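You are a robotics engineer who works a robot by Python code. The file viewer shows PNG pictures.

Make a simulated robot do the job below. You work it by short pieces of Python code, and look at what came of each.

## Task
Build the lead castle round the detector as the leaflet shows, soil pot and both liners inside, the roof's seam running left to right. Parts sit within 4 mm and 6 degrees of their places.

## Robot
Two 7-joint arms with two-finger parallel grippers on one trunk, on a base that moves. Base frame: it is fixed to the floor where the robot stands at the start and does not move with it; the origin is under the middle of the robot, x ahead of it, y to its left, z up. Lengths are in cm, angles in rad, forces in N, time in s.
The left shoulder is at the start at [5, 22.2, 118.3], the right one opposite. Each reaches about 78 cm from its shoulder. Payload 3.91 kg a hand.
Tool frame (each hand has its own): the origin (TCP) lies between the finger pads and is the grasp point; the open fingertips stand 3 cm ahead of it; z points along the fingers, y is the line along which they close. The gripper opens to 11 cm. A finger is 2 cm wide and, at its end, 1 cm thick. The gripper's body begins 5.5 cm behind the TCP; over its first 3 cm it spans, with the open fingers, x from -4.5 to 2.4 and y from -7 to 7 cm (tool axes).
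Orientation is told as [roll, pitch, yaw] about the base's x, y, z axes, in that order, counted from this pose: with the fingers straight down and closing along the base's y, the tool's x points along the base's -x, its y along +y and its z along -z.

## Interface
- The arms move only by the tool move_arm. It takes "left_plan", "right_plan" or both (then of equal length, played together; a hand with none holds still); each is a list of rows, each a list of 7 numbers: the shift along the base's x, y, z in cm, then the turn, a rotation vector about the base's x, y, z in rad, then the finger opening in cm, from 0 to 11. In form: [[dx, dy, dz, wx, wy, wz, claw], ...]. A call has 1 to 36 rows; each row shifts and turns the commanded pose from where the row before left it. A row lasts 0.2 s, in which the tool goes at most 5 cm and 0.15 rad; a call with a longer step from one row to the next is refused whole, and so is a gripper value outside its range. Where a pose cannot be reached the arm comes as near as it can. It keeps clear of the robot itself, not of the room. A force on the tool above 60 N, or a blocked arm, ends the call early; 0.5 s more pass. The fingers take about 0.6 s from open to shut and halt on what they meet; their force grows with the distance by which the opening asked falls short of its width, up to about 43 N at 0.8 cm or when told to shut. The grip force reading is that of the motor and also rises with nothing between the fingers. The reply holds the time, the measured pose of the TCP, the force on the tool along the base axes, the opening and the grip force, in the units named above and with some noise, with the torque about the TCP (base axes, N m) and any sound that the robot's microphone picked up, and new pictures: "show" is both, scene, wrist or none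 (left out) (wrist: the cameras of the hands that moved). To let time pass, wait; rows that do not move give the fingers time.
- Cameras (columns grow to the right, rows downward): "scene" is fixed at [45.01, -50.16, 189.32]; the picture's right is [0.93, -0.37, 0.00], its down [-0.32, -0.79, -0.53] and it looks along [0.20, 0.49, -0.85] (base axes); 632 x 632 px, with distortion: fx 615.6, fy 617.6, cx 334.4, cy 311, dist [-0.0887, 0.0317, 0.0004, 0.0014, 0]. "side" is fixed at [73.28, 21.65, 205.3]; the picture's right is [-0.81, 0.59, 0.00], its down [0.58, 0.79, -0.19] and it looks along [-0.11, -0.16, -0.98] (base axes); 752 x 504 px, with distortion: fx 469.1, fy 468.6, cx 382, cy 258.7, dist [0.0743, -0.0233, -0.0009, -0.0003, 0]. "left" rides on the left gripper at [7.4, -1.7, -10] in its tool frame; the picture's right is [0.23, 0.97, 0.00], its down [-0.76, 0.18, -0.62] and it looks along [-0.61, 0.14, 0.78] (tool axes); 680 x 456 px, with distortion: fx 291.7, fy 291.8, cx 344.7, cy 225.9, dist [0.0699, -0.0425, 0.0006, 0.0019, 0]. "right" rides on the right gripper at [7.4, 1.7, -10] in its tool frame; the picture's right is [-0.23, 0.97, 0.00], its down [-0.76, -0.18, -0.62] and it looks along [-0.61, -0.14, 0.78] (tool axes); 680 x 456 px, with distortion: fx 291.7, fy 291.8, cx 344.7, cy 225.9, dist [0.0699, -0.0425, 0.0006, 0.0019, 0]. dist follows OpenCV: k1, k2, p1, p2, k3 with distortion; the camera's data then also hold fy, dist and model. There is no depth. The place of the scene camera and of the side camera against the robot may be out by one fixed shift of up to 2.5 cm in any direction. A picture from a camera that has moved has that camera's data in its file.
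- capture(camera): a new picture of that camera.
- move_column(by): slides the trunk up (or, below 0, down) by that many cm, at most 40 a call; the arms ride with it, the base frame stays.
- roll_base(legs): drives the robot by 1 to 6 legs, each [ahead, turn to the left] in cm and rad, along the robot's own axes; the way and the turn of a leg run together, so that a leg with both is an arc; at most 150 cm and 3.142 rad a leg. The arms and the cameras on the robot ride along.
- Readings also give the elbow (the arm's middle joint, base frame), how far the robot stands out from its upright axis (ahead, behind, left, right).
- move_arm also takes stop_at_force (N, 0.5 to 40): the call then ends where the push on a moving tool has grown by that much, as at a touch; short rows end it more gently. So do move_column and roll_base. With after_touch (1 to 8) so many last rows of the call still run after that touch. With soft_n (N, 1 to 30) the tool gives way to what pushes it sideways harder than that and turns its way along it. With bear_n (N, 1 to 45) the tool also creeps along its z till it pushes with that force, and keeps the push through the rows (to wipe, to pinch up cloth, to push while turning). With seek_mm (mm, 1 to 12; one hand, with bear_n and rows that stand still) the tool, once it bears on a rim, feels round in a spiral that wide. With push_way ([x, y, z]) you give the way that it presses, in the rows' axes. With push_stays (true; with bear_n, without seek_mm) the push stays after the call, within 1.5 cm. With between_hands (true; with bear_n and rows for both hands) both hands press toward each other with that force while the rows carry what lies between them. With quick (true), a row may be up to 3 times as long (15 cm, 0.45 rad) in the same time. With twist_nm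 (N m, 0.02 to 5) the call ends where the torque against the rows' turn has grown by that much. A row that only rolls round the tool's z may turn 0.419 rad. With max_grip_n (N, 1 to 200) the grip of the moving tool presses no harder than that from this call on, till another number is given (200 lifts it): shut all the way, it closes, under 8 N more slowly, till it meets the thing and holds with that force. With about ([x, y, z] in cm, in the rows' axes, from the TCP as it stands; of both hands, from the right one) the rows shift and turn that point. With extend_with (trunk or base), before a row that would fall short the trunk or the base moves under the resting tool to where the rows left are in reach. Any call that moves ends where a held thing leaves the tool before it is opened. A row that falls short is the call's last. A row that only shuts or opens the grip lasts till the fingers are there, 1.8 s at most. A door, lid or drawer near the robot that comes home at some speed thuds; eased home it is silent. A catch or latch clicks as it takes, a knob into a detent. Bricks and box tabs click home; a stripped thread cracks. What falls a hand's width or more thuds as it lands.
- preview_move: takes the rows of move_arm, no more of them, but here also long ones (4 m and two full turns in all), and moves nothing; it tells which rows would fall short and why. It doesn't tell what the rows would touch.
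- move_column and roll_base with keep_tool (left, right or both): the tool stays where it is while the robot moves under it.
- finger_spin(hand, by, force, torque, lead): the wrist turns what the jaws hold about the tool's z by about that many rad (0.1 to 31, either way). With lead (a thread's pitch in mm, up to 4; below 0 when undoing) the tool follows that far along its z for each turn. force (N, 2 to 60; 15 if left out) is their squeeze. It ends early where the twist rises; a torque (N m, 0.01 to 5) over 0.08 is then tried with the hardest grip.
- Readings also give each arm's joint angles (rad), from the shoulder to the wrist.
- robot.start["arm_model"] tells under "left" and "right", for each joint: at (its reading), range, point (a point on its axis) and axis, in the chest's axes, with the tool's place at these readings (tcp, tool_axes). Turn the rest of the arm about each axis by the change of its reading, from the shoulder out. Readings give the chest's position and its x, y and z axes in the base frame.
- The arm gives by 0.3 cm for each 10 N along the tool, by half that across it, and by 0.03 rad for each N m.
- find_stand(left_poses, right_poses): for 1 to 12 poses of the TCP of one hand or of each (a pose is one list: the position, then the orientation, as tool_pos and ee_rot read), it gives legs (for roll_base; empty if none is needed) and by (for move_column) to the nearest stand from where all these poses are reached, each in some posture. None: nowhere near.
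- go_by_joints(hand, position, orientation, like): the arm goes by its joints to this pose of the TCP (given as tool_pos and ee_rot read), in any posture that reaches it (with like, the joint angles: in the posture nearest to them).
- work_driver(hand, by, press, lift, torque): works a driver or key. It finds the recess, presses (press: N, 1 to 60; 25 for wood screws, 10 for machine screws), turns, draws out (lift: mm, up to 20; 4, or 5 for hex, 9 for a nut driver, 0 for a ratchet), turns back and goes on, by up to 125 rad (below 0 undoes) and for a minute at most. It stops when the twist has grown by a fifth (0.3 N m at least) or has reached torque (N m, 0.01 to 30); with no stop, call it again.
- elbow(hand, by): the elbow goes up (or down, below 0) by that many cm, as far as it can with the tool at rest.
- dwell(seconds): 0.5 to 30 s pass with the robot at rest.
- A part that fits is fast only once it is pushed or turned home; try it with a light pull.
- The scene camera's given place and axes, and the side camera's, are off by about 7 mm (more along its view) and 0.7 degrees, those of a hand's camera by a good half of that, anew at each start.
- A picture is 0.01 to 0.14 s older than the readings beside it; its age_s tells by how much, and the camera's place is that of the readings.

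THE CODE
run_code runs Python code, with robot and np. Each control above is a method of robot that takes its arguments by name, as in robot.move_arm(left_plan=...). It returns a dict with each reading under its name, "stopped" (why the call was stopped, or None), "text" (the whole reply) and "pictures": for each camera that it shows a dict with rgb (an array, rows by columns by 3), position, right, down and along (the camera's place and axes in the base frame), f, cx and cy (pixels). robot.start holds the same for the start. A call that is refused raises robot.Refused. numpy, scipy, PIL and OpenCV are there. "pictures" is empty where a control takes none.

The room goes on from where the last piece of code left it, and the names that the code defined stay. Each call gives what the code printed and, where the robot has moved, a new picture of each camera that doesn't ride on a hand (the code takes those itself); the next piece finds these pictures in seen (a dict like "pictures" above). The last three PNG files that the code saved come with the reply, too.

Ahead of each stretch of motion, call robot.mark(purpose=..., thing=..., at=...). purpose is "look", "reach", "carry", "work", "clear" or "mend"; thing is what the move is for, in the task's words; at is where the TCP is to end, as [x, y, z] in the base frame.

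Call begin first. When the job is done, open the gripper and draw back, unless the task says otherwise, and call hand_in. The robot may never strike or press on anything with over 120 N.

Request:
begin()

```text
The code runs in /workdir/runs/start0.
t: 0.0
left_tool_pos: [34.78, 30.04, 115.69]
left_ee_rot: [0.0, 0.002, 0.002]
left_ft_force: [0.0, 0.5, 0.8]
left_torque: [0.02, 0.02, 0.0]
left_grip_width: 11.0
left_grasp_force: 0.0
left_joint angles: [-0.291, 2.136, 0.597, 2.004, 2.162, -1.553, 0.679]
left_elbow: [11.12, 46.67, 134.0]
right_tool_pos: [27.67, -2.35, 121.15]
right_ee_rot: [0.001, 0.0, 0.0]
right_ft_force: [-0.1, -0.1, 1.2]
right_torque: [0.01, 0.01, 0.0]
right_grip_width: 10.99
right_grasp_force: 0.2
right_joint angles: [1.84, 0.239, -1.044, 1.902, -1.089, 2.011, -1.297]
right_elbow: [33.1, -27.48, 127.03]
trunk travel left (down, up): [-42.5, 5.7]
robot x, y, heading: [-0.22, 0.03, -0.001]
stands out: [39.7, 29.3, 54.2, 33.8]
chest position: [-0.06, -0.0, 118.22]
chest axes: [[1.0, 0.0, 0.0], [0.0, 1.0, 0.0], [0.0, 0.0, 1.0]]
at 0 s; pictures: scene, side
```

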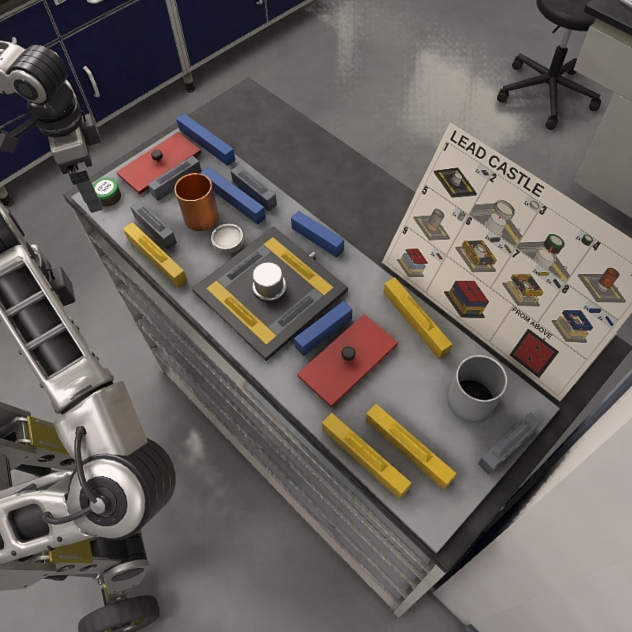

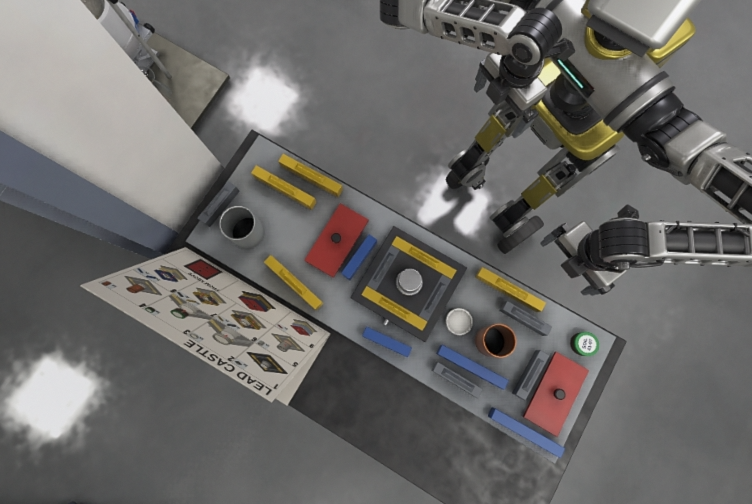

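```python
from PIL import Image
import cv2, pickle
print(robot.start.keys())
P=robot.start['pictures']
print(P.keys())
for k,v in P.items():
    print(k,{a:b for a,b in v.items() if a!='rgb'})
def save(im,name,box=None,s=1):
    I=Image.fromarray(np.asarray(im).astype('uint8'))
    if box: I=I.crop(box)
    I=I.resize((int(I.width*s),int(I.height*s)),Image.LANCZOS)
    I.save(name)
save(P['scene']['rgb'],'a.png',(375,115,632,405),5)
l=robot.capture(camera='left'); r=robot.capture(camera='right')
print(l.keys())
print(l['text'])
save(l['pictures']['left']['rgb'],'l.png',s=2)
save(r['pictures']['right']['rgb'],'r.png',s=2)
print(robot.start['arm_model'])
```

```text
dict_keys(['stopped', 'text', 't', 'left_tool_pos', 'left_ee_rot', 'left_ft_force', 'left_torque', 'left_grip_width', 'left_grasp_force', 'left_joint angles', 'left_elbow', 'right_tool_pos', 'right_ee_rot', 'right_ft_force', 'right_torque', 'right_grip_width', 'right_grasp_force', 'right_joint angles', 'right_elbow', 'trunk travel left (down, up)', 'robot x, y, heading', 'stands out', 'chest position', 'chest axes', 'pictures', 'arm_model'])
dict_keys(['scene', 'right', 'left', 'side'])
scene {'position': array([ 45.01, -50.16, 189.32]), 'right': array([ 0.9283, -0.3717,  0.    ]), 'down': array([-0.3157, -0.7884, -0.5279]), 'along': array([ 0.1962,  0.4901, -0.8493]), 'f': 615.6, 'cx': 334.4, 'cy': 311.0, 'fy': 617.6, 'dist': array([-0.0887,  0.0317,  0.0004,  0.0014,  0.    ]), 'model': 'radial', 'age_s': 0.065}
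right {'position': array([ 20.53,  -0.72, 131.18]), 'right': array([0.2278, 0.9737, 0.0014]), 'down': array([ 0.7623, -0.1793,  0.6219]), 'along': array([ 0.6058, -0.1406, -0.7831]), 'f': 291.7, 'cx': 344.7, 'cy': 225.9, 'fy': 291.8, 'dist': array([ 0.0699, -0.0425,  0.0006,  0.0019,  0.    ]), 'model': 'radial', 'age_s': 0.04}
left {'position': array([ 27.48,  28.1 , 125.68]), 'right': array([-0.2297,  0.9732, -0.0018]), 'down': array([0.7604, 0.1806, 0.6239]), 'along': array([ 0.6075,  0.142 , -0.7815]), 'f': 291.7, 'cx': 344.7, 'cy': 225.9, 'fy': 291.8, 'dist': array([ 0.0699, -0.0425,  0.0006,  0.0019,  0.    ]), 'model': 'radial', 'age_s': 0.042}
side {'position': array([ 73.28,  21.65, 205.3 ]), 'right': array([-0.8069,  0.5907,  0.    ]), 'down': array([ 0.5796,  0.7917, -0.1932]), 'along': array([-0.1142, -0.1559, -0.9812]), 'f': 469.1, 'cx': 382.0, 'cy': 258.7, 'fy': 468.6, 'dist': array([ 0.0743, -0.0233, -0.0009, -0.0003,  0.    ]), 'model': 'radial', 'age_s': 0.069}
dict_keys(['stopped', 'text', 'taken', 'pictures'])
taken
{'left': {'at': [-0.29095, 2.13646, 0.59743, 2.00294, 2.16176, -1.55299, 0.67963], 'range': [[-1.15192, 2.96706], [-0.40143, 2.56563], [-2.56563, 2.56563], [0.03491, 2.51327], [-2.86234, 2.86234], [-2.00713, 2.00713], [-3.00197, 3.00197]], 'point': [[5.0, 15.78, 0.0], [5.0, 22.22, 0.0], [6.37, 29.76, 4.58], [11.43, 46.75, 15.72], [19.66, 42.24, 16.67], [34.91, 29.96, 16.33], [34.91, 29.96, 10.83]], 'axis': [[0.0, -1.0, 0.0], [0.958, 0.0, -0.2868], [-0.1537, -0.8442, -0.5134], [0.3386, 0.4431, -0.83], [-0.7785, 0.6274, 0.0173], [-0.6275, -0.7786, -0.0004], [-0.0006, -0.0001, 1.0]], 'slides': [False, False, False, False, False, False, False], 'tcp': [34.92, 29.96, -2.67], 'tool_axes': [[-1.0, -0.0014, -0.0006], [-0.0014, 1.0, 0.0001], [0.0006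, 0.0001, -1.0]]}, 'right': {'at': [1.83923, 0.23928, -1.04353, 1.90154, -1.08978, 2.00992, -1.29765], 'range': [[-1.15192, 2.96706], [-0.40143, 2.56563], [-2.56563, 2.56563], [0.03491, 2.51327], [-2.86234, 2.86234], [-2.00713, 2.00713], [-3.00197, 3.00197]], 'point': [[5.0, -15.78, 0.0], [5.0, -22.22, 0.0], [13.36, -24.34, 2.3], [33.0, -27.6, 8.75], [32.57, -19.47, 13.52], [27.8, -2.41, 21.87], [27.8, -2.41, 16.37]], 'axis': [[0.0, -1.0, 0.0], [0.2652, 0.0, -0.9642], [0.9367, -0.237, 0.2577], [-0.3442, -0.4888, 0.8016], [-0.2436, 0.8711, 0.4265], [-0.9631, -0.2691, -0.0005], [0.0001, 0.0015, -1.0]], 'slides': [False, False, False, False, False, False, False], 'tcp': [27.8, -2.39, 2.87], 'tool_axes': [[-1.0, 0.0006, -0.0001], [0.0006, 1.0, 0.0015], [0.0001, 0.0015, -1.0]]}}
at 0 s; pictures: a.png, l.png, r.png
```

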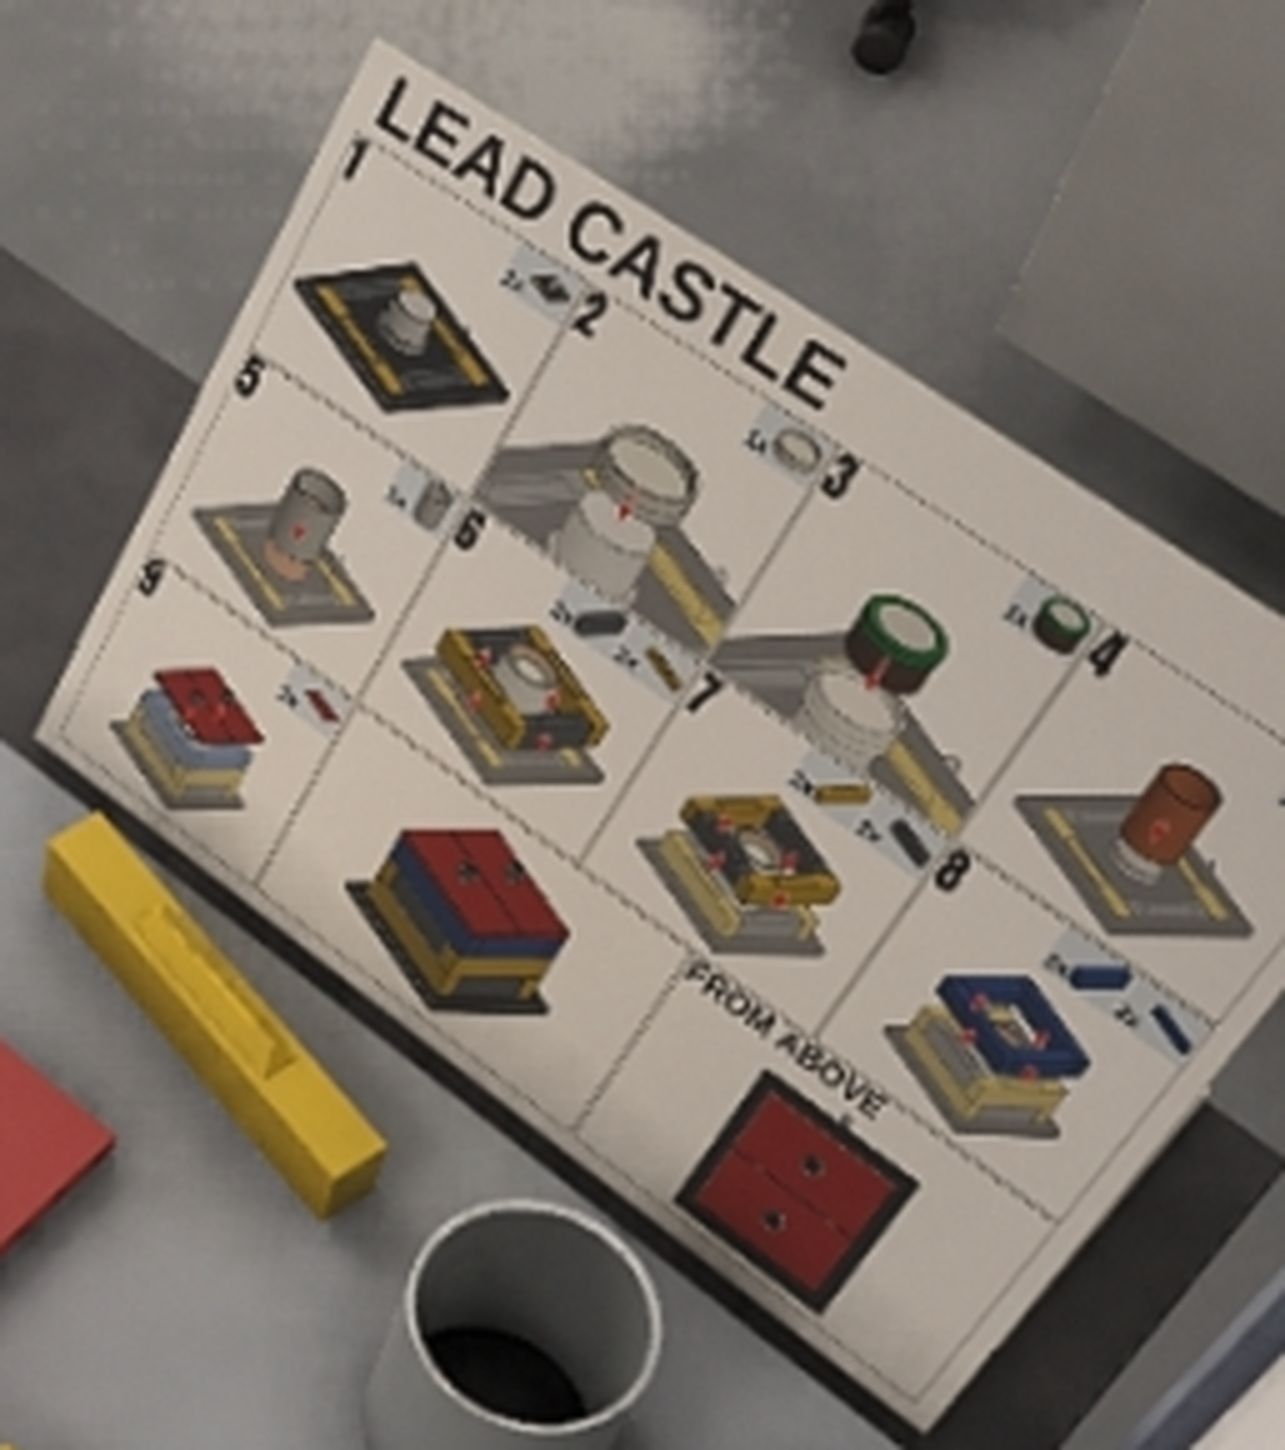

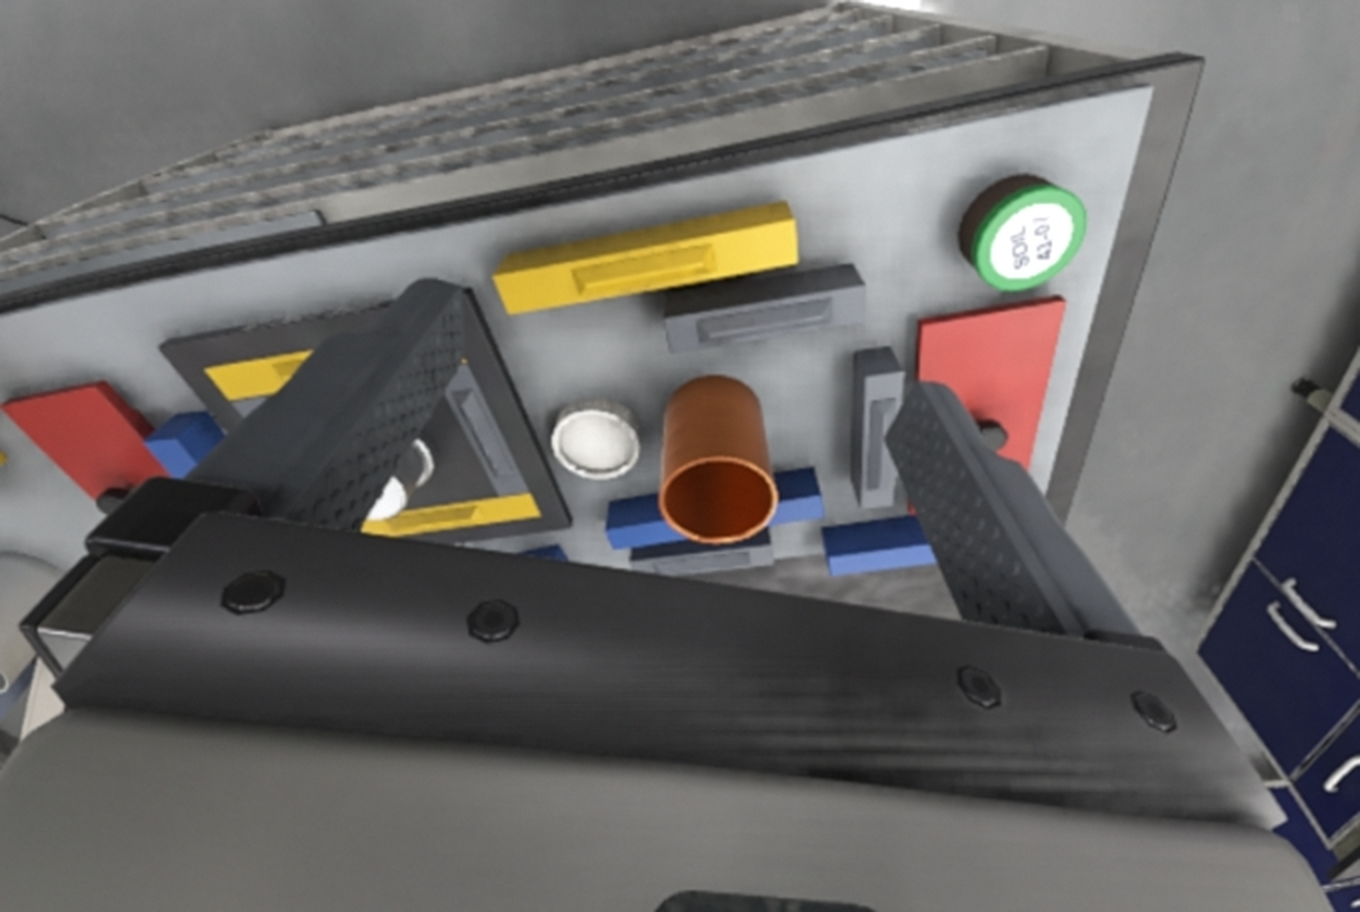

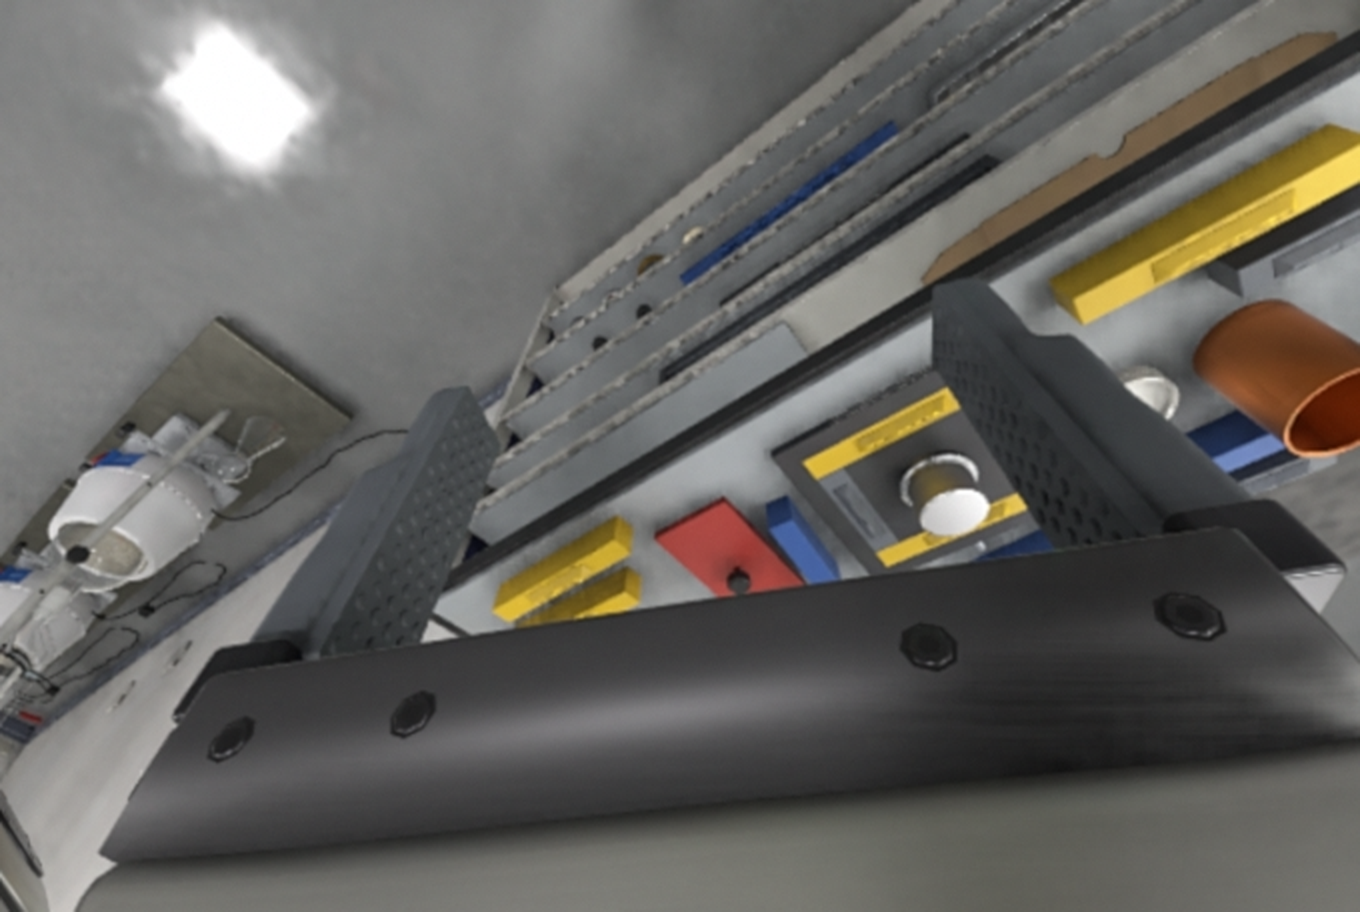

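```python
def avgcap(cam,n=8):
    ps=[robot.capture(camera=cam)['pictures'][cam] for i in range(n)]
    p=dict(ps[-1]); p['rgb']=np.mean([q['rgb'].astype(float) for q in ps],0)
    for k in ['position','right','down','along']:
        p[k]=np.mean([q[k] for q in ps],0)
    return p
S0={c:avgcap(c,8) for c in ['scene','side','left','right']}
pickle.dump(S0,open('S0.pkl','wb'))
def Rm(p): 
    R=np.array([p['right'],p['down'],p['along']],float); U,_,V=np.linalg.svd(R); return U@V
def Km(p): return np.array([[p['f'],0,p['cx']],[0,p['fy'],p['cy']],[0,0,1]])
def proj(p,X):
    X=np.asarray(X,float); sh=X.shape
    Y=(X.reshape(-1,3)-p['position'])@Rm(p).T
    x=Y[:,0]/Y[:,2]; y=Y[:,1]/Y[:,2]; k1,k2,p1,p2,k3=p['dist']; r2=x*x+y*y
    d=1+k1*r2+k2*r2*r2+k3*r2**3
    xd=x*d+2*p1*x*y+p2*(r2+2*x*x); yd=y*d+p1*(r2+2*y*y)+2*p2*x*y
    return np.stack([p['f']*xd+p['cx'],p['fy']*yd+p['cy']],-1).reshape(sh[:-1]+(2,))
def ray(p,uv):
    uv=np.asarray(uv,float).reshape(-1,1,2)
    n=cv2.undistortPointsIter(uv,Km(p),np.array(p['dist'],float),None,None,(3,50,1e-9)).reshape(-1,2)
    d=np.c_[n,np.ones(len(n))]@Rm(p)
    return d/np.linalg.norm(d,axis=1)[:,None]
def onz(p,uv,z):
    d=ray(p,uv); t=(z-p['position'][2])/d[:,2]
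    return np.squeeze(p['position']+d*t[:,None])
def tri(obs):
    A=np.zeros((3,3));b=np.zeros(3)
    for p,uv in obs:
        d=ray(p,uv)[0]; M=np.eye(3)-np.outer(d,d); A+=M; b+=M@p['position']
    X=np.linalg.solve(A,b)
    return X,[np.round(proj(p,X)-uv,1) for p,uv in obs]
np.set_printoptions(precision=2,suppress=True,linewidth=160)
src=np.float32([[375+375/5,115+40/5],[375+35/5,115+738/5],[375+925/5,115+1435/5],[375+1215/5,115+1085/5]])
im=S0['scene']['rgb']
# use grid
src=np.float32([[375+362/5,115+135/5],[375+62/5,115+738/5],[375+915/5,115+1400/5],[375+1098/5,115+622/5]])
dst=np.float32([[60,100],[60,1150],[1560,1150],[1185,100]])
H=cv2.getPerspectiveTransform(src-0.4,dst)
w=cv2.warpPerspective(im.astype('float32'),H,(1640,1200),flags=cv2.INTER_LANCZOS4)
save(np.clip(w*1.25,0,255),'a.png')
save(S0['scene']['rgb'],'b.png',(60,90,400,410),4.5)
save(S0['side']['rgb'],'c.png',(170,110,640,490),3.5)
```

```text
at 0 s; pictures: a.png, b.png, c.png
```

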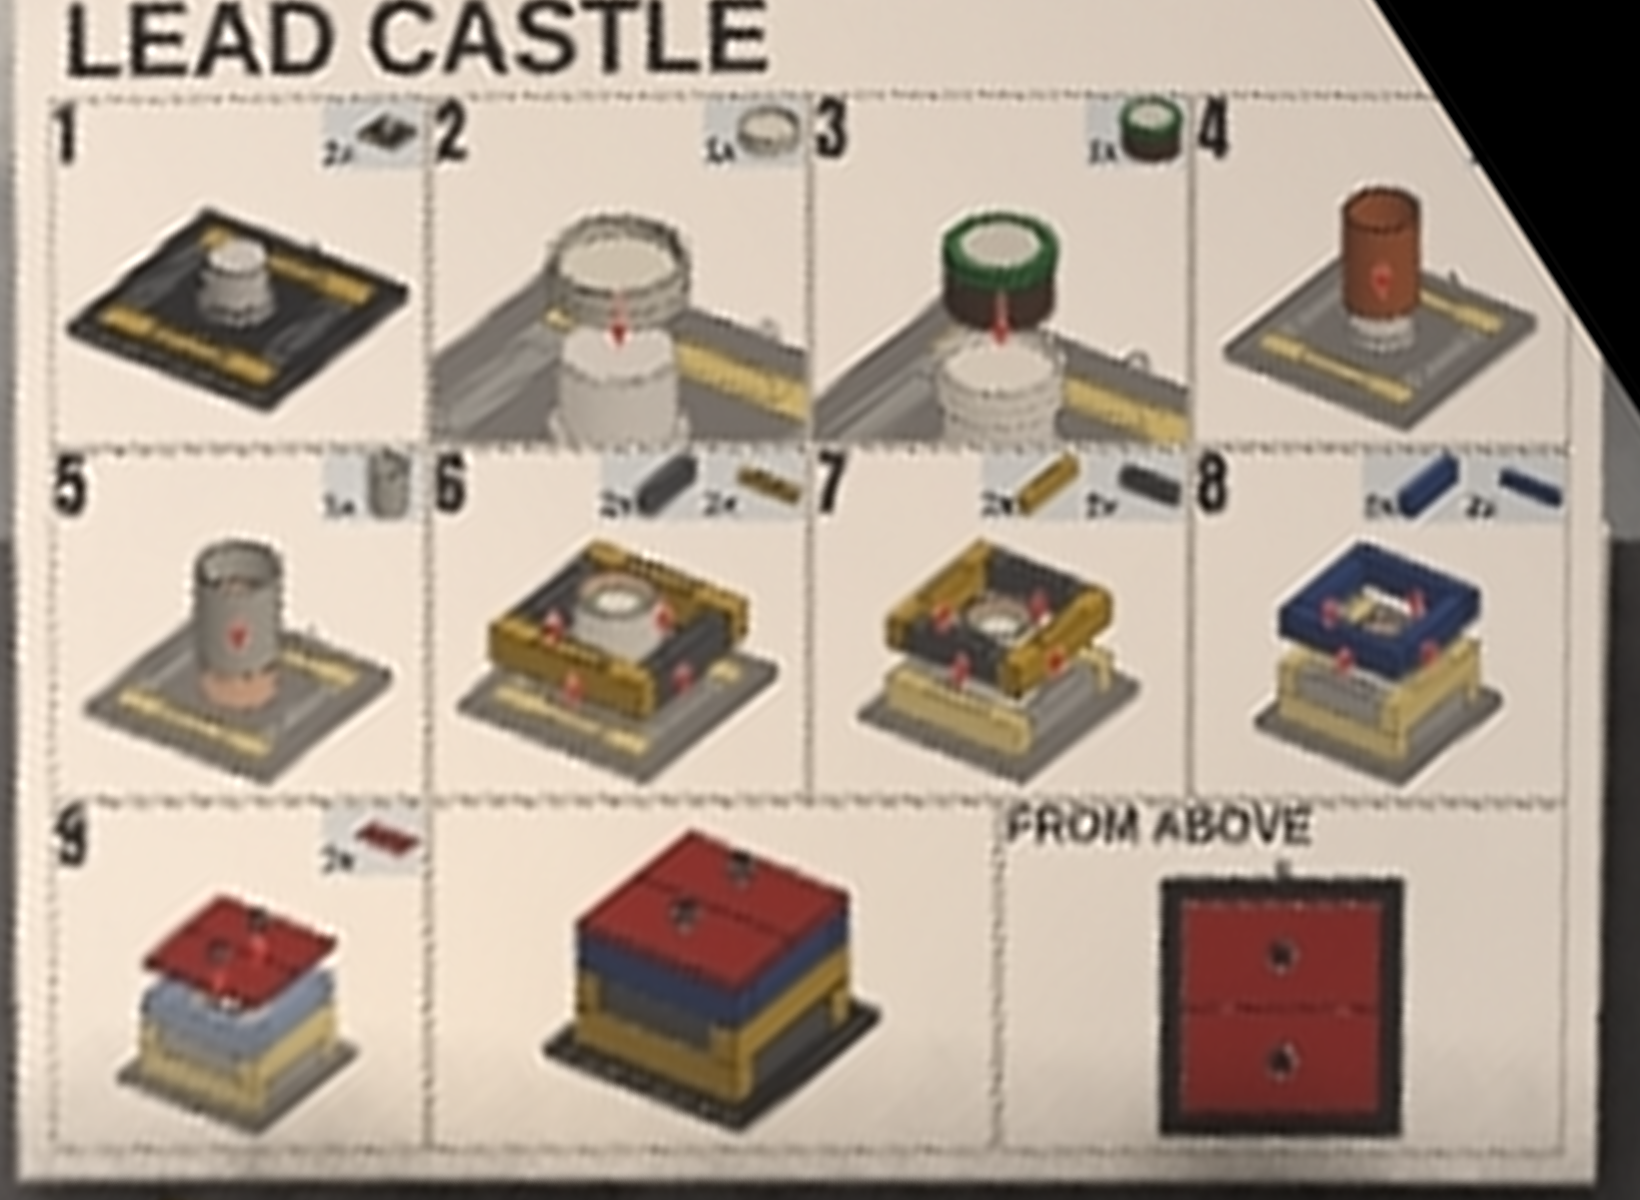

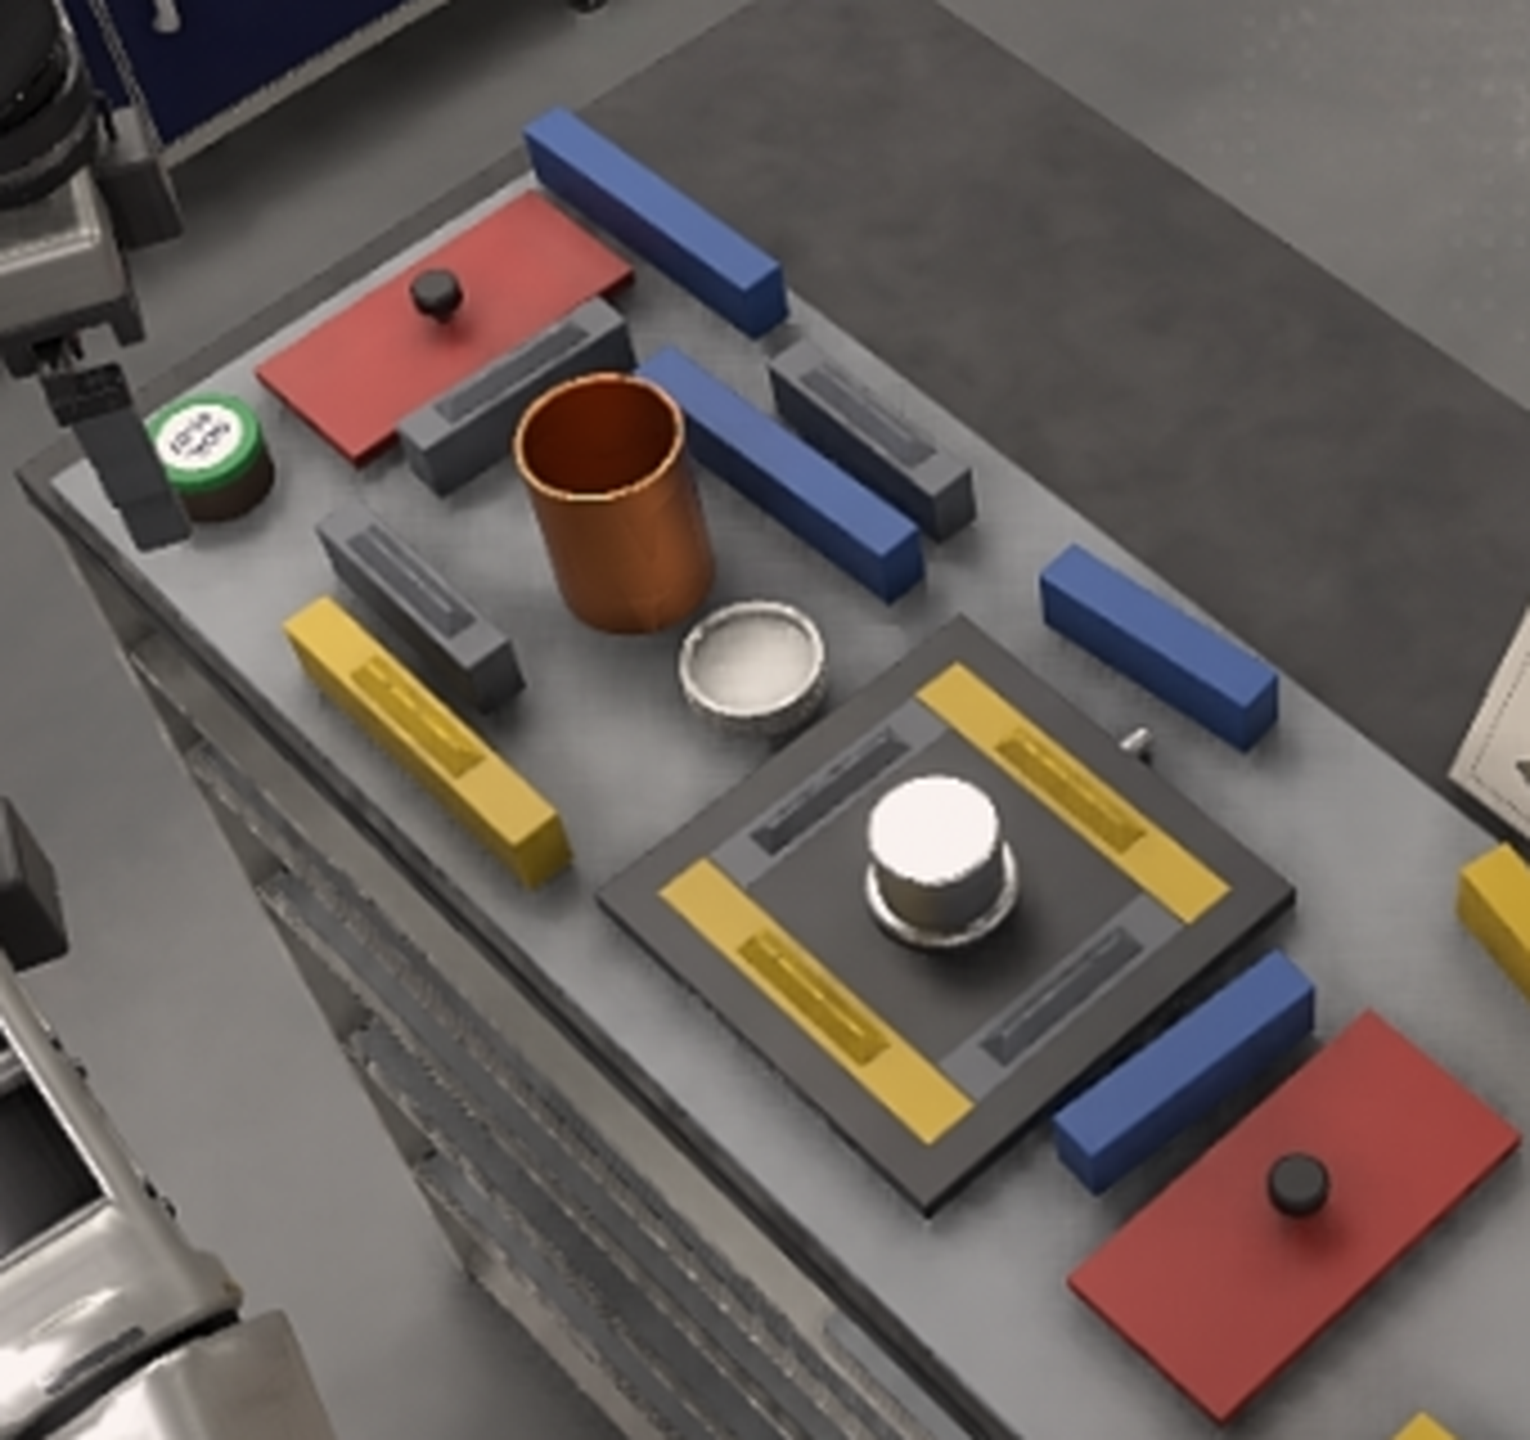

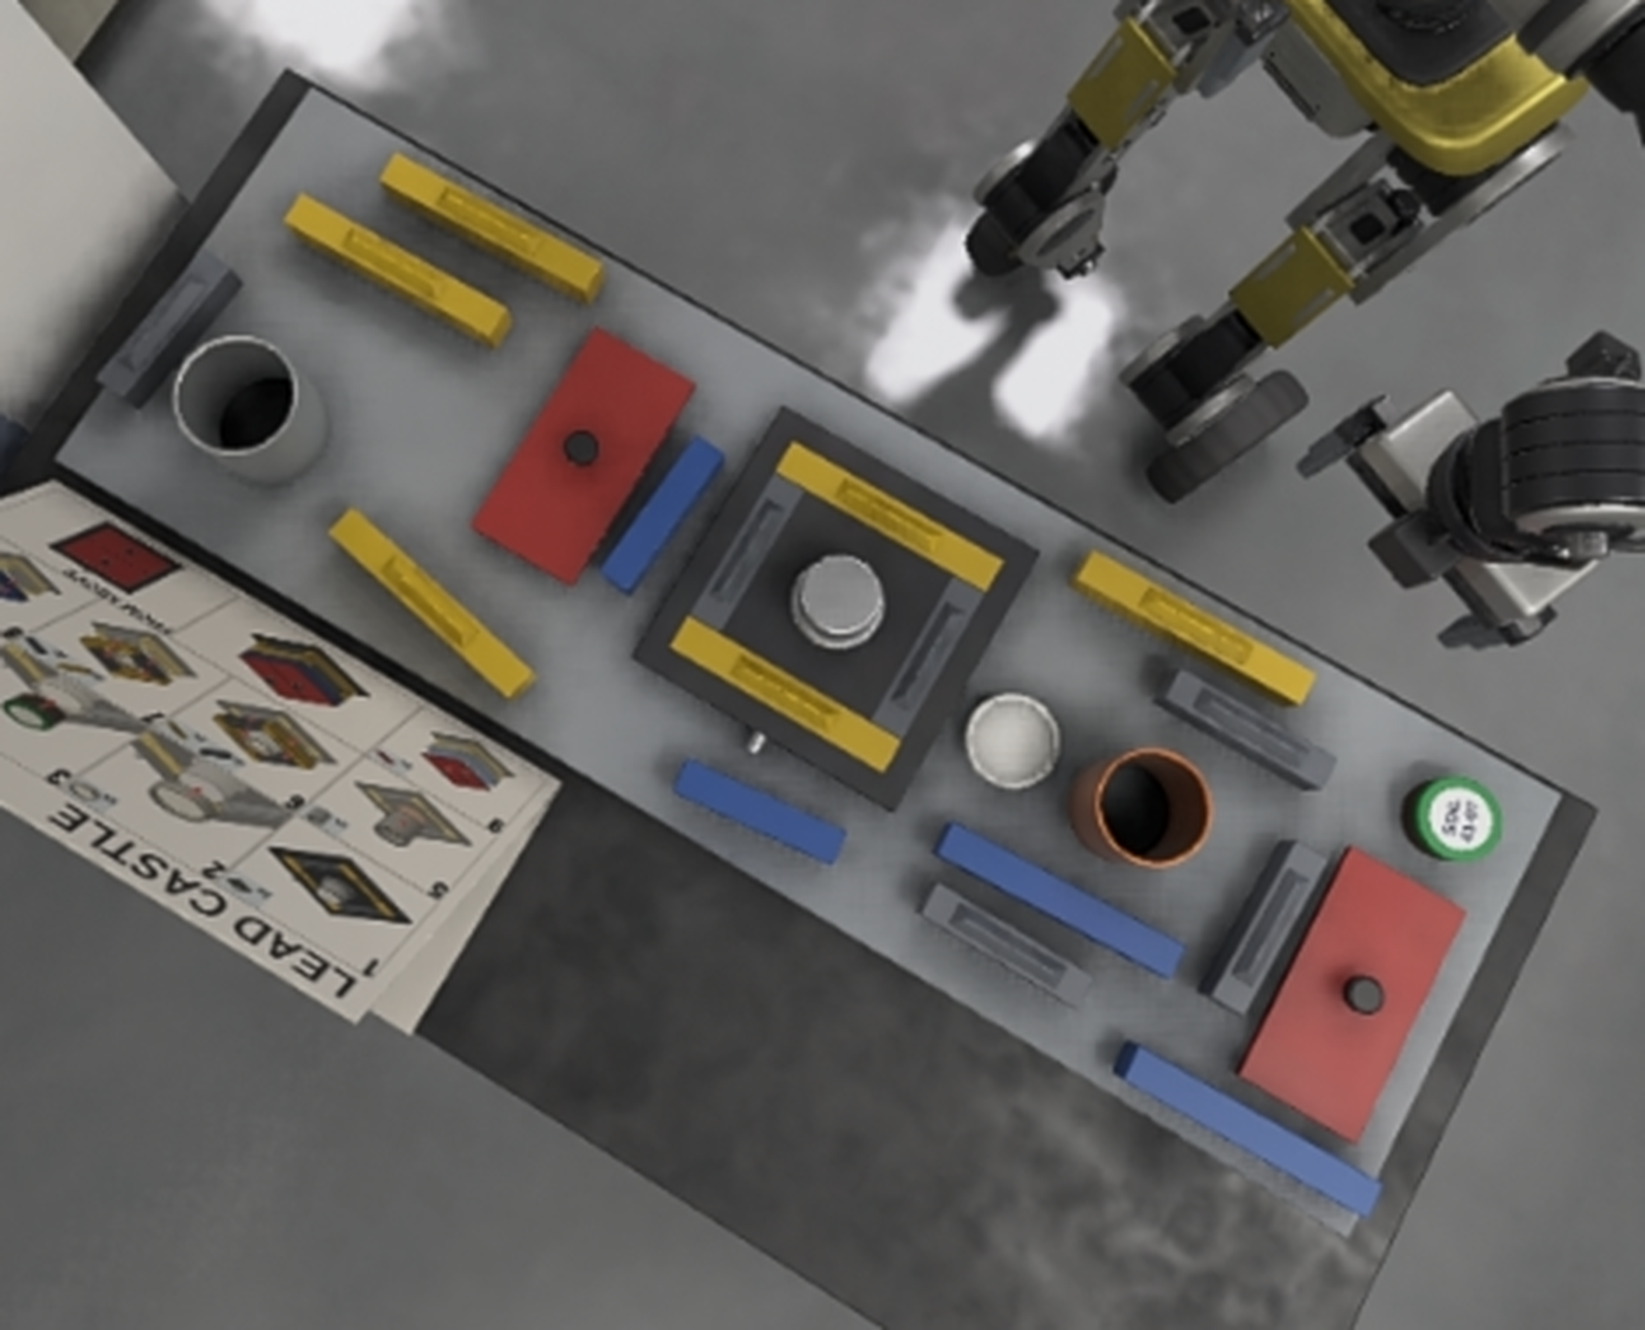

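```python
def sc(x,y): return np.array([60+x/4.5-.5,90+y/4.5-.5])
def sd(x,y): return np.array([170+x/3.5-.5,110+y/3.5-.5])
def h2(x,y): return np.array([x/2-.5,y/2-.5])
pts={
'plFL':dict(scene=sc(598,897),side=sd(1040,551),left=h2(472,289)),
'plBL':dict(scene=sc(962,614),side=sd(893,808),left=h2(571,524)),
'plBR':dict(scene=sc(1296,890),side=sd(636,655)),
'plFR':dict(scene=sc(929,1207),side=sd(783,406),left=h2(162,346),right=h2(771,451)),
'mFL':dict(scene=sc(660,893),side=sd(1003,565)),
'mBL':dict(scene=sc(957,661),side=sd(884,772),left=h2(541,517)),
'mBR':dict(scene=sc(1230,888),side=sd(670,646),right=h2(886,567)),
'mFR':dict(scene=sc(930,1143),side=sd(793,441),left=h2(205,368),right=h2(803,462)),
'det':dict(scene=sc(934,829),side=sd(840,594),right=h2(954,511)),
'hold':dict(scene=sc(752,658),side=sd(1013,740),left=h2(595,443)),
'cu':dict(scene=sc(600,437),side=sd(1155,808),left=h2(718,499)),
'pot':dict(scene=sc(200,438),side=sd(1459,819),left=h2(1029,237)),
'knobL':dict(scene=sc(436,289),side=sd(1365,995)),
'knobR':dict(scene=sc(1298,1180),side=sd(580,447),right=h2(738,581)),
'rL_FL':dict(scene=sc(256,371),side=sd(1466,911),left=h2(1065,301)),
'rL_FR':dict(scene=sc(356,456),side=sd(1351,846),left=h2(919,324)),
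'rR_FR':dict(scene=sc(1222,1417),side=sd(597,326),left=h2(4,405),right=h2(655,537)),
'y1FL':dict(scene=sc(284,625),side=sd(1316,676),left=h2(795,219)),
'y1BR':dict(scene=sc(556,810),side=sd(1075,578),left=h2(509,315),right=h2(1086,323)),
}
for k,o in pts.items():
    X,e=tri([(S0[c],uv) for c,uv in o.items()])
    X2,e2=tri([(S0[c],o[c]) for c in ['scene','side']])
    print(k,X,e,'| fixed',X2,e2)
```

```text
plFL [44.31 18.6  93.59] [array([2.3, 3.7]), array([4.8, 1.6]), array([-4.1,  4.2])] | fixed [44.78 17.88 95.48] [array([3.9, 0.2]), array([ 2.8, -1. ])]
plBL [63.02 26.54 93.56] [array([2. , 6.6]), array([5.1, 1.6]), array([-0.9,  6.7])] | fixed [63.31 25.68 96.39] [array([3.7, 0.1]), array([ 3. , -0.9])]
plBR [71.23  7.49 95.78] [array([ 2.8, -0.1]), array([ 2.1, -0.6])] | fixed [71.23  7.49 95.78] [array([ 2.8, -0.1]), array([ 2.1, -0.6])]
plFR [52.52 -0.38 92.72] [array([2.8, 6.9]), array([3.9, 2.1]), array([-5.9, -0.5]), array([4.4, 3.3])] | fixed [52.87 -0.61 95.47] [array([3.7, 0. ]), array([ 2.5, -0.8])]
mFL [47.29 17.18 95.35] [array([4.3, 0.2]), array([ 3.1, -1.1])] | fixed [47.29 17.18 95.35] [array([4.3, 0.2]), array([ 3.1, -1.1])]
mBL [62.1  24.17 93.88] [array([2.5, 5.2]), array([4.7, 1.2]), array([-1.1,  5.3])] | fixed [62.34 23.5  96.14] [array([3.8, 0.1]), array([ 3.1, -0.9])]
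mBR [68.8   8.43 93.73] [array([3.2, 6.7]), array([3.5, 0.2]), array([4.6, 4.1])] | fixed [68.89  8.42 95.94] [array([ 3.7, -0.1]), array([ 2.8, -0.8])]
mFR [53.52  2.1  93.21] [array([3.2, 6.3]), array([3.8, 1.7]), array([-5.9,  1.4]), array([4.3, 1.5])] | fixed [53.8   1.85 95.72] [array([3.9, 0. ]), array([ 2.7, -0.9])]
det [57.82 12.81 97.95] [array([3.6, 7. ]), array([3.9, 0.2]), array([5.5, 4.8])] | fixed [ 58.1   12.68 100.11] [array([4.2, 0.1]), array([ 3.2, -1. ])]
hold [53.75 27.42 94.19] [array([2.4, 5.3]), array([4.8, 0.5]), array([-0.2,  6.4])] | fixed [54.2  26.83 96.26] [array([4. , 0.2]), array([ 3.2, -1. ])]
cu [ 50.46  35.36 101.39] [array([3. , 6.1]), array([ 4.7, -0.2]), array([1.9, 8.1])] | fixed [ 50.93  34.8  103.32] [array([4.2, 0.4]), array([ 3.6, -1.2])]
pot [33.95 47.39 96.48] [array([4.2, 5.1]), array([ 3.9, -2.4]), array([6.7, 8.5])] | fixed [34.42 47.33 97.61] [array([4.9, 0.8]), array([ 4.4, -1.4])]
knobL [46.51 51.9  98.21] [array([4.4, 0.6]), array([ 4.1, -1.2])] | fixed [46.51 51.9  98.21] [array([4.4, 0.6]), array([ 4.1, -1.2])]
knobR [65.76 -5.95 95.41] [array([3. , 7.1]), array([4.2, 0.8]), array([3.2, 4.7])] | fixed [65.96 -5.86 97.73] [array([ 4.2, -0.1]), array([ 2.9, -0.7])]
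rL_FL [36.97 52.53 94.66] [array([4. , 5.1]), array([ 3.7, -1.8]), array([6.5, 7. ])] | fixed [37.41 52.29 96.03] [array([4.4, 0.7]), array([ 4.1, -1.3])]
rL_FR [40.18 45.17 94.81] [array([3.4, 5.3]), array([ 4. , -1.8]), array([4.5, 8.2])] | fixed [40.72 44.93 96.25] [array([4.4, 0.6]), array([ 3.9, -1.3])]
rR_FR [ 59.9  -12.74  92.9 ] [array([2.9, 6.3]), array([3.7, 2.9]), array([-6.9,  0.5]), array([3.1, 1.9])] | fixed [ 59.99 -12.82  95.7 ] [array([ 3.6, -0.1]), array([ 2.3, -0.6])]
y1FL [35.45 35.18 96.89] [array([3.5, 3. ]), array([ 4.4, -1.6]), array([1. , 6.3])] | fixed [35.84 35.05 97.58] [array([4.6, 0.6]), array([ 3.8, -1.4])]
y1BR [43.98 21.25 95.6 ] [array([4.3, 6.6]), array([4.5, 0.5]), array([-3.2,  1.5]), array([7.6, 2. ])] | fixed [44.47 20.8  97.92] [array([5. , 0.4]), array([ 3.7, -1.4])]
at 0 s; pictures: none, as the robot has not moved
```

```python
from scipy.optimize import least_squares
from scipy.spatial.transform import Rotation as Ro
def corr(p,d,shift=np.zeros(3)):
    # d: 3 shift (camera axes, cm), 3 rot (camera axes)
    R=Rm(p); q=dict(p)
    q['position']=p['position']+d[:3]@R+shift
    R2=Ro.from_rotvec(d[3:6]).as_matrix().T@R
    q['right'],q['down'],q['along']=R2
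    return q
names=list(pts); cams=['scene','side','left','right']
X0=np.array([tri([(S0[c],uv) for c,uv in pts[k].items()])[0] for k in names])
def unpack(x):
    sh=x[24:27]
    return {c:corr(S0[c],x[6*i:6*i+6],sh if i<2 else np.zeros(3)) for i,c in enumerate(cams)},x[27:].reshape(-1,3)
def res(x):
    C,X=unpack(x); r=[]
    for j,k in enumerate(names):
        for c,uv in pts[k].items(): r+=list((proj(C[c],X[j])-uv)/0.4)
    for i in range(4):
        s=(1 if i<2 else .55)
        r+=list(x[6*i:6*i+3]/(np.array([.4,.4,.7])*s))+list(x[6*i+3:6*i+6]/(0.007*s))
    r+=list(x[24:27]/1.2)
    z=X[:8,2]; r+=list((z-z.mean())/0.05)
    return np.array(r)
sol=least_squares(res,np.r_[np.zeros(27),X0.ravel()],loss='soft_l1')
C0,X=unpack(sol.x)
print(sol.cost); print(np.round(sol.x[:24].reshape(4,6)*[1,1,1,57.3,57.3,57.3],2),sol.x[24:27])
for j,k in enumerate(names): print(k,X[j],[np.round(proj(C0[c],X[j])-uv,1) for c,uv in pts[k].items()])
cov=np.linalg.inv(sol.jac.T@sol.jac); print(np.sqrt(np.diag(cov))[27:33])
```

```text
48.58526144923241
[[ 0.31  0.08  0.29 -0.86 -0.24  0.38]
 [ 0.14 -0.04 -0.09 -0.07  0.72 -0.1 ]
 [ 0.01 -0.01 -0.44  0.02 -0.12  0.38]
 [ 0.03  0.    0.19  0.06  0.04 -0.19]] [ 1.2  -0.58 -0.87]
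plFL [44.58 18.12 91.52] [array([-0.8, -0.3]), array([0.3, 0.3]), array([-1.6,  0.3])]
plBL [63.66 26.18 91.65] [array([-0.3,  0.5]), array([0.3, 0.5]), array([-0.3,  0.6])]
plBR [71.81  7.18 91.65] [array([-0.3, -0.2]), array([-0.9, -0.1])]
plFR [52.93 -0.98 91.62] [array([-0.2, -0.1]), array([-0.1,  0.1]), array([-0.2, -0.2]), array([0.3, 2.1])]
mFL [47.23 17.17 91.64] [array([ 0.1, -0.4]), array([ 0. , -0.6])]
mBL [62.73 23.75 91.72] [array([0.3, 0.1]), array([-0.2,  0.1]), array([ 0.3, -1.8])]
mBR [69.4   8.18 91.68] [array([0.4, 0.1]), array([-0.1, -0.1]), array([ 0.3, -1.1])]
mFR [53.92  1.5  91.83] [array([0.2, 0.1]), array([-0.2, -0. ]), array([ 0.4, -0. ]), array([-0.4, -0.8])]
det [58.33 12.63 96.15] [array([0.2, 0.1]), array([0.4, 0. ]), array([0. , 0.1])]
hold [54.3  27.13 92.05] [array([-0. ,  0.2]), array([-0.1, -0.3]), array([0.3, 0.2])]
cu [51.07 35.32 99.42] [array([ 0. , -0.1]), array([-0.2, -0.2]), array([ 0.2, -0. ])]
pot [33.92 48.5  93.27] [array([-0.1,  0.6]), array([0.3, 0. ]), array([0. , 0.2])]
knobL [46.44 53.22 93.71] [array([-0.1, -0. ]), array([-0.1,  0. ])]
knobR [66.3  -6.4  93.68] [array([0.2, 0.4]), array([0.6, 0. ]), array([0.2, 0.2])]
rL_FL [37.13 53.57 91.95] [array([-0.2, -1. ]), array([-0. ,  0.2]), array([-0.3, -0.2])]
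rL_FR [40.44 45.91 91.87] [array([-0.1,  0.5]), array([-0.3, -0.2]), array([0.3, 0.2])]
rR_FR [ 60.27 -13.45  91.79] [array([-0.1, -0.3]), array([-0.2,  0.4]), array([-0.1, -0.1]), array([-0.3, -0.1])]
y1FL [35.55 35.68 93.74] [array([ 0.2, -0.2]), array([-0., -0.]), array([-0. , -0.1])]
y1BR [44.34 21.09 94.04] [array([ 0.5, -0.2]), array([0.9, 0. ]), array([-0. , -0.2]), array([-0.1,  0.1])]
[0.37 0.23 0.55 0.51 0.25 0.53]
at 0 s; pictures: none, as the robot has not moved
```

```python
PT=dict(zip(names,X))
a=PT['mBL']-PT['mFL']+PT['mBR']-PT['mFR']; b=PT['mFL']-PT['mFR']+PT['mBL']-PT['mBR']
print(np.arctan2(a[1],a[0]),np.arctan2(b[1],b[0])-np.pi/2,np.linalg.norm(a)/2,np.linalg.norm(b)/2)
TH=0.405; O=np.mean([PT[k] for k in ['mFL','mFR','mBL','mBR']],0); print(O)
O2=np.array([O[0],O[1],0])
def Rz(a): return Ro.from_rotvec([0,0,a]).as_matrix()
def T2B(p): return np.asarray(p,float)@Rz(TH).T+O2
def B2T(p): return (np.asarray(p,float)-O2)@Rz(TH)
def ortho(p,z,ur,vr,s=14,grid=5,gain=1.0):
    us=np.arange(ur[1],ur[0],-1/s); vs=np.arange(vr[1],vr[0],-1/s)
    V,U=np.meshgrid(vs,us); W=T2B(np.stack([U,V,np.full_like(U,z)],-1))
    m=proj(p,W).astype('float32')
    im=np.clip(cv2.remap(p['rgb'].astype('float32'),m[...,0],m[...,1],cv2.INTER_CUBIC)*gain,0,255).astype('uint8')
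    if grid:
        ov=im.copy()
        for u in np.arange(np.ceil(ur[0]/grid)*grid,ur[1],grid):
            y=int(round((ur[1]-u)*s)); cv2.line(ov,(0,y),(im.shape[1],y),(0,255,255),1); cv2.putText(im,'%g'%u,(2,y-2),0,.45,(255,255,0),1);cv2.putText(ov,'%g'%u,(2,y-2),0,.45,(255,255,0),1)
        for v in np.arange(np.ceil(vr[0]/grid)*grid,vr[1],grid):
            x=int(round((vr[1]-v)*s)); cv2.line(ov,(x,0),(x,im.shape[0]),(0,255,255),1); cv2.putText(im,'%g'%v,(x+2,12),0,.45,(255,255,0),1);cv2.putText(ov,'%g'%v,(x+2,12),0,.45,(255,255,0),1)
        im=cv2.addWeighted(im,.75,ov,.25,0)
    return im
save(np.vstack([ortho(C0['side'],93.9,(-22,24),(-56,56)),ortho(C0['scene'],93.9,(-22,24),(-56,56))]),'a.png')
save(ortho(C0['side'],5,(-100,40),(-110,90),s=7,grid=10),'b.png')
print(B2T([0,0,0]))
```

```text
0.4042333604552195 0.404129353765057 16.84813804548412 16.986870536151862
[58.32 12.65 91.72]
[-58.59  11.35   0.  ]
at 0 s; pictures: a.png, b.png
```

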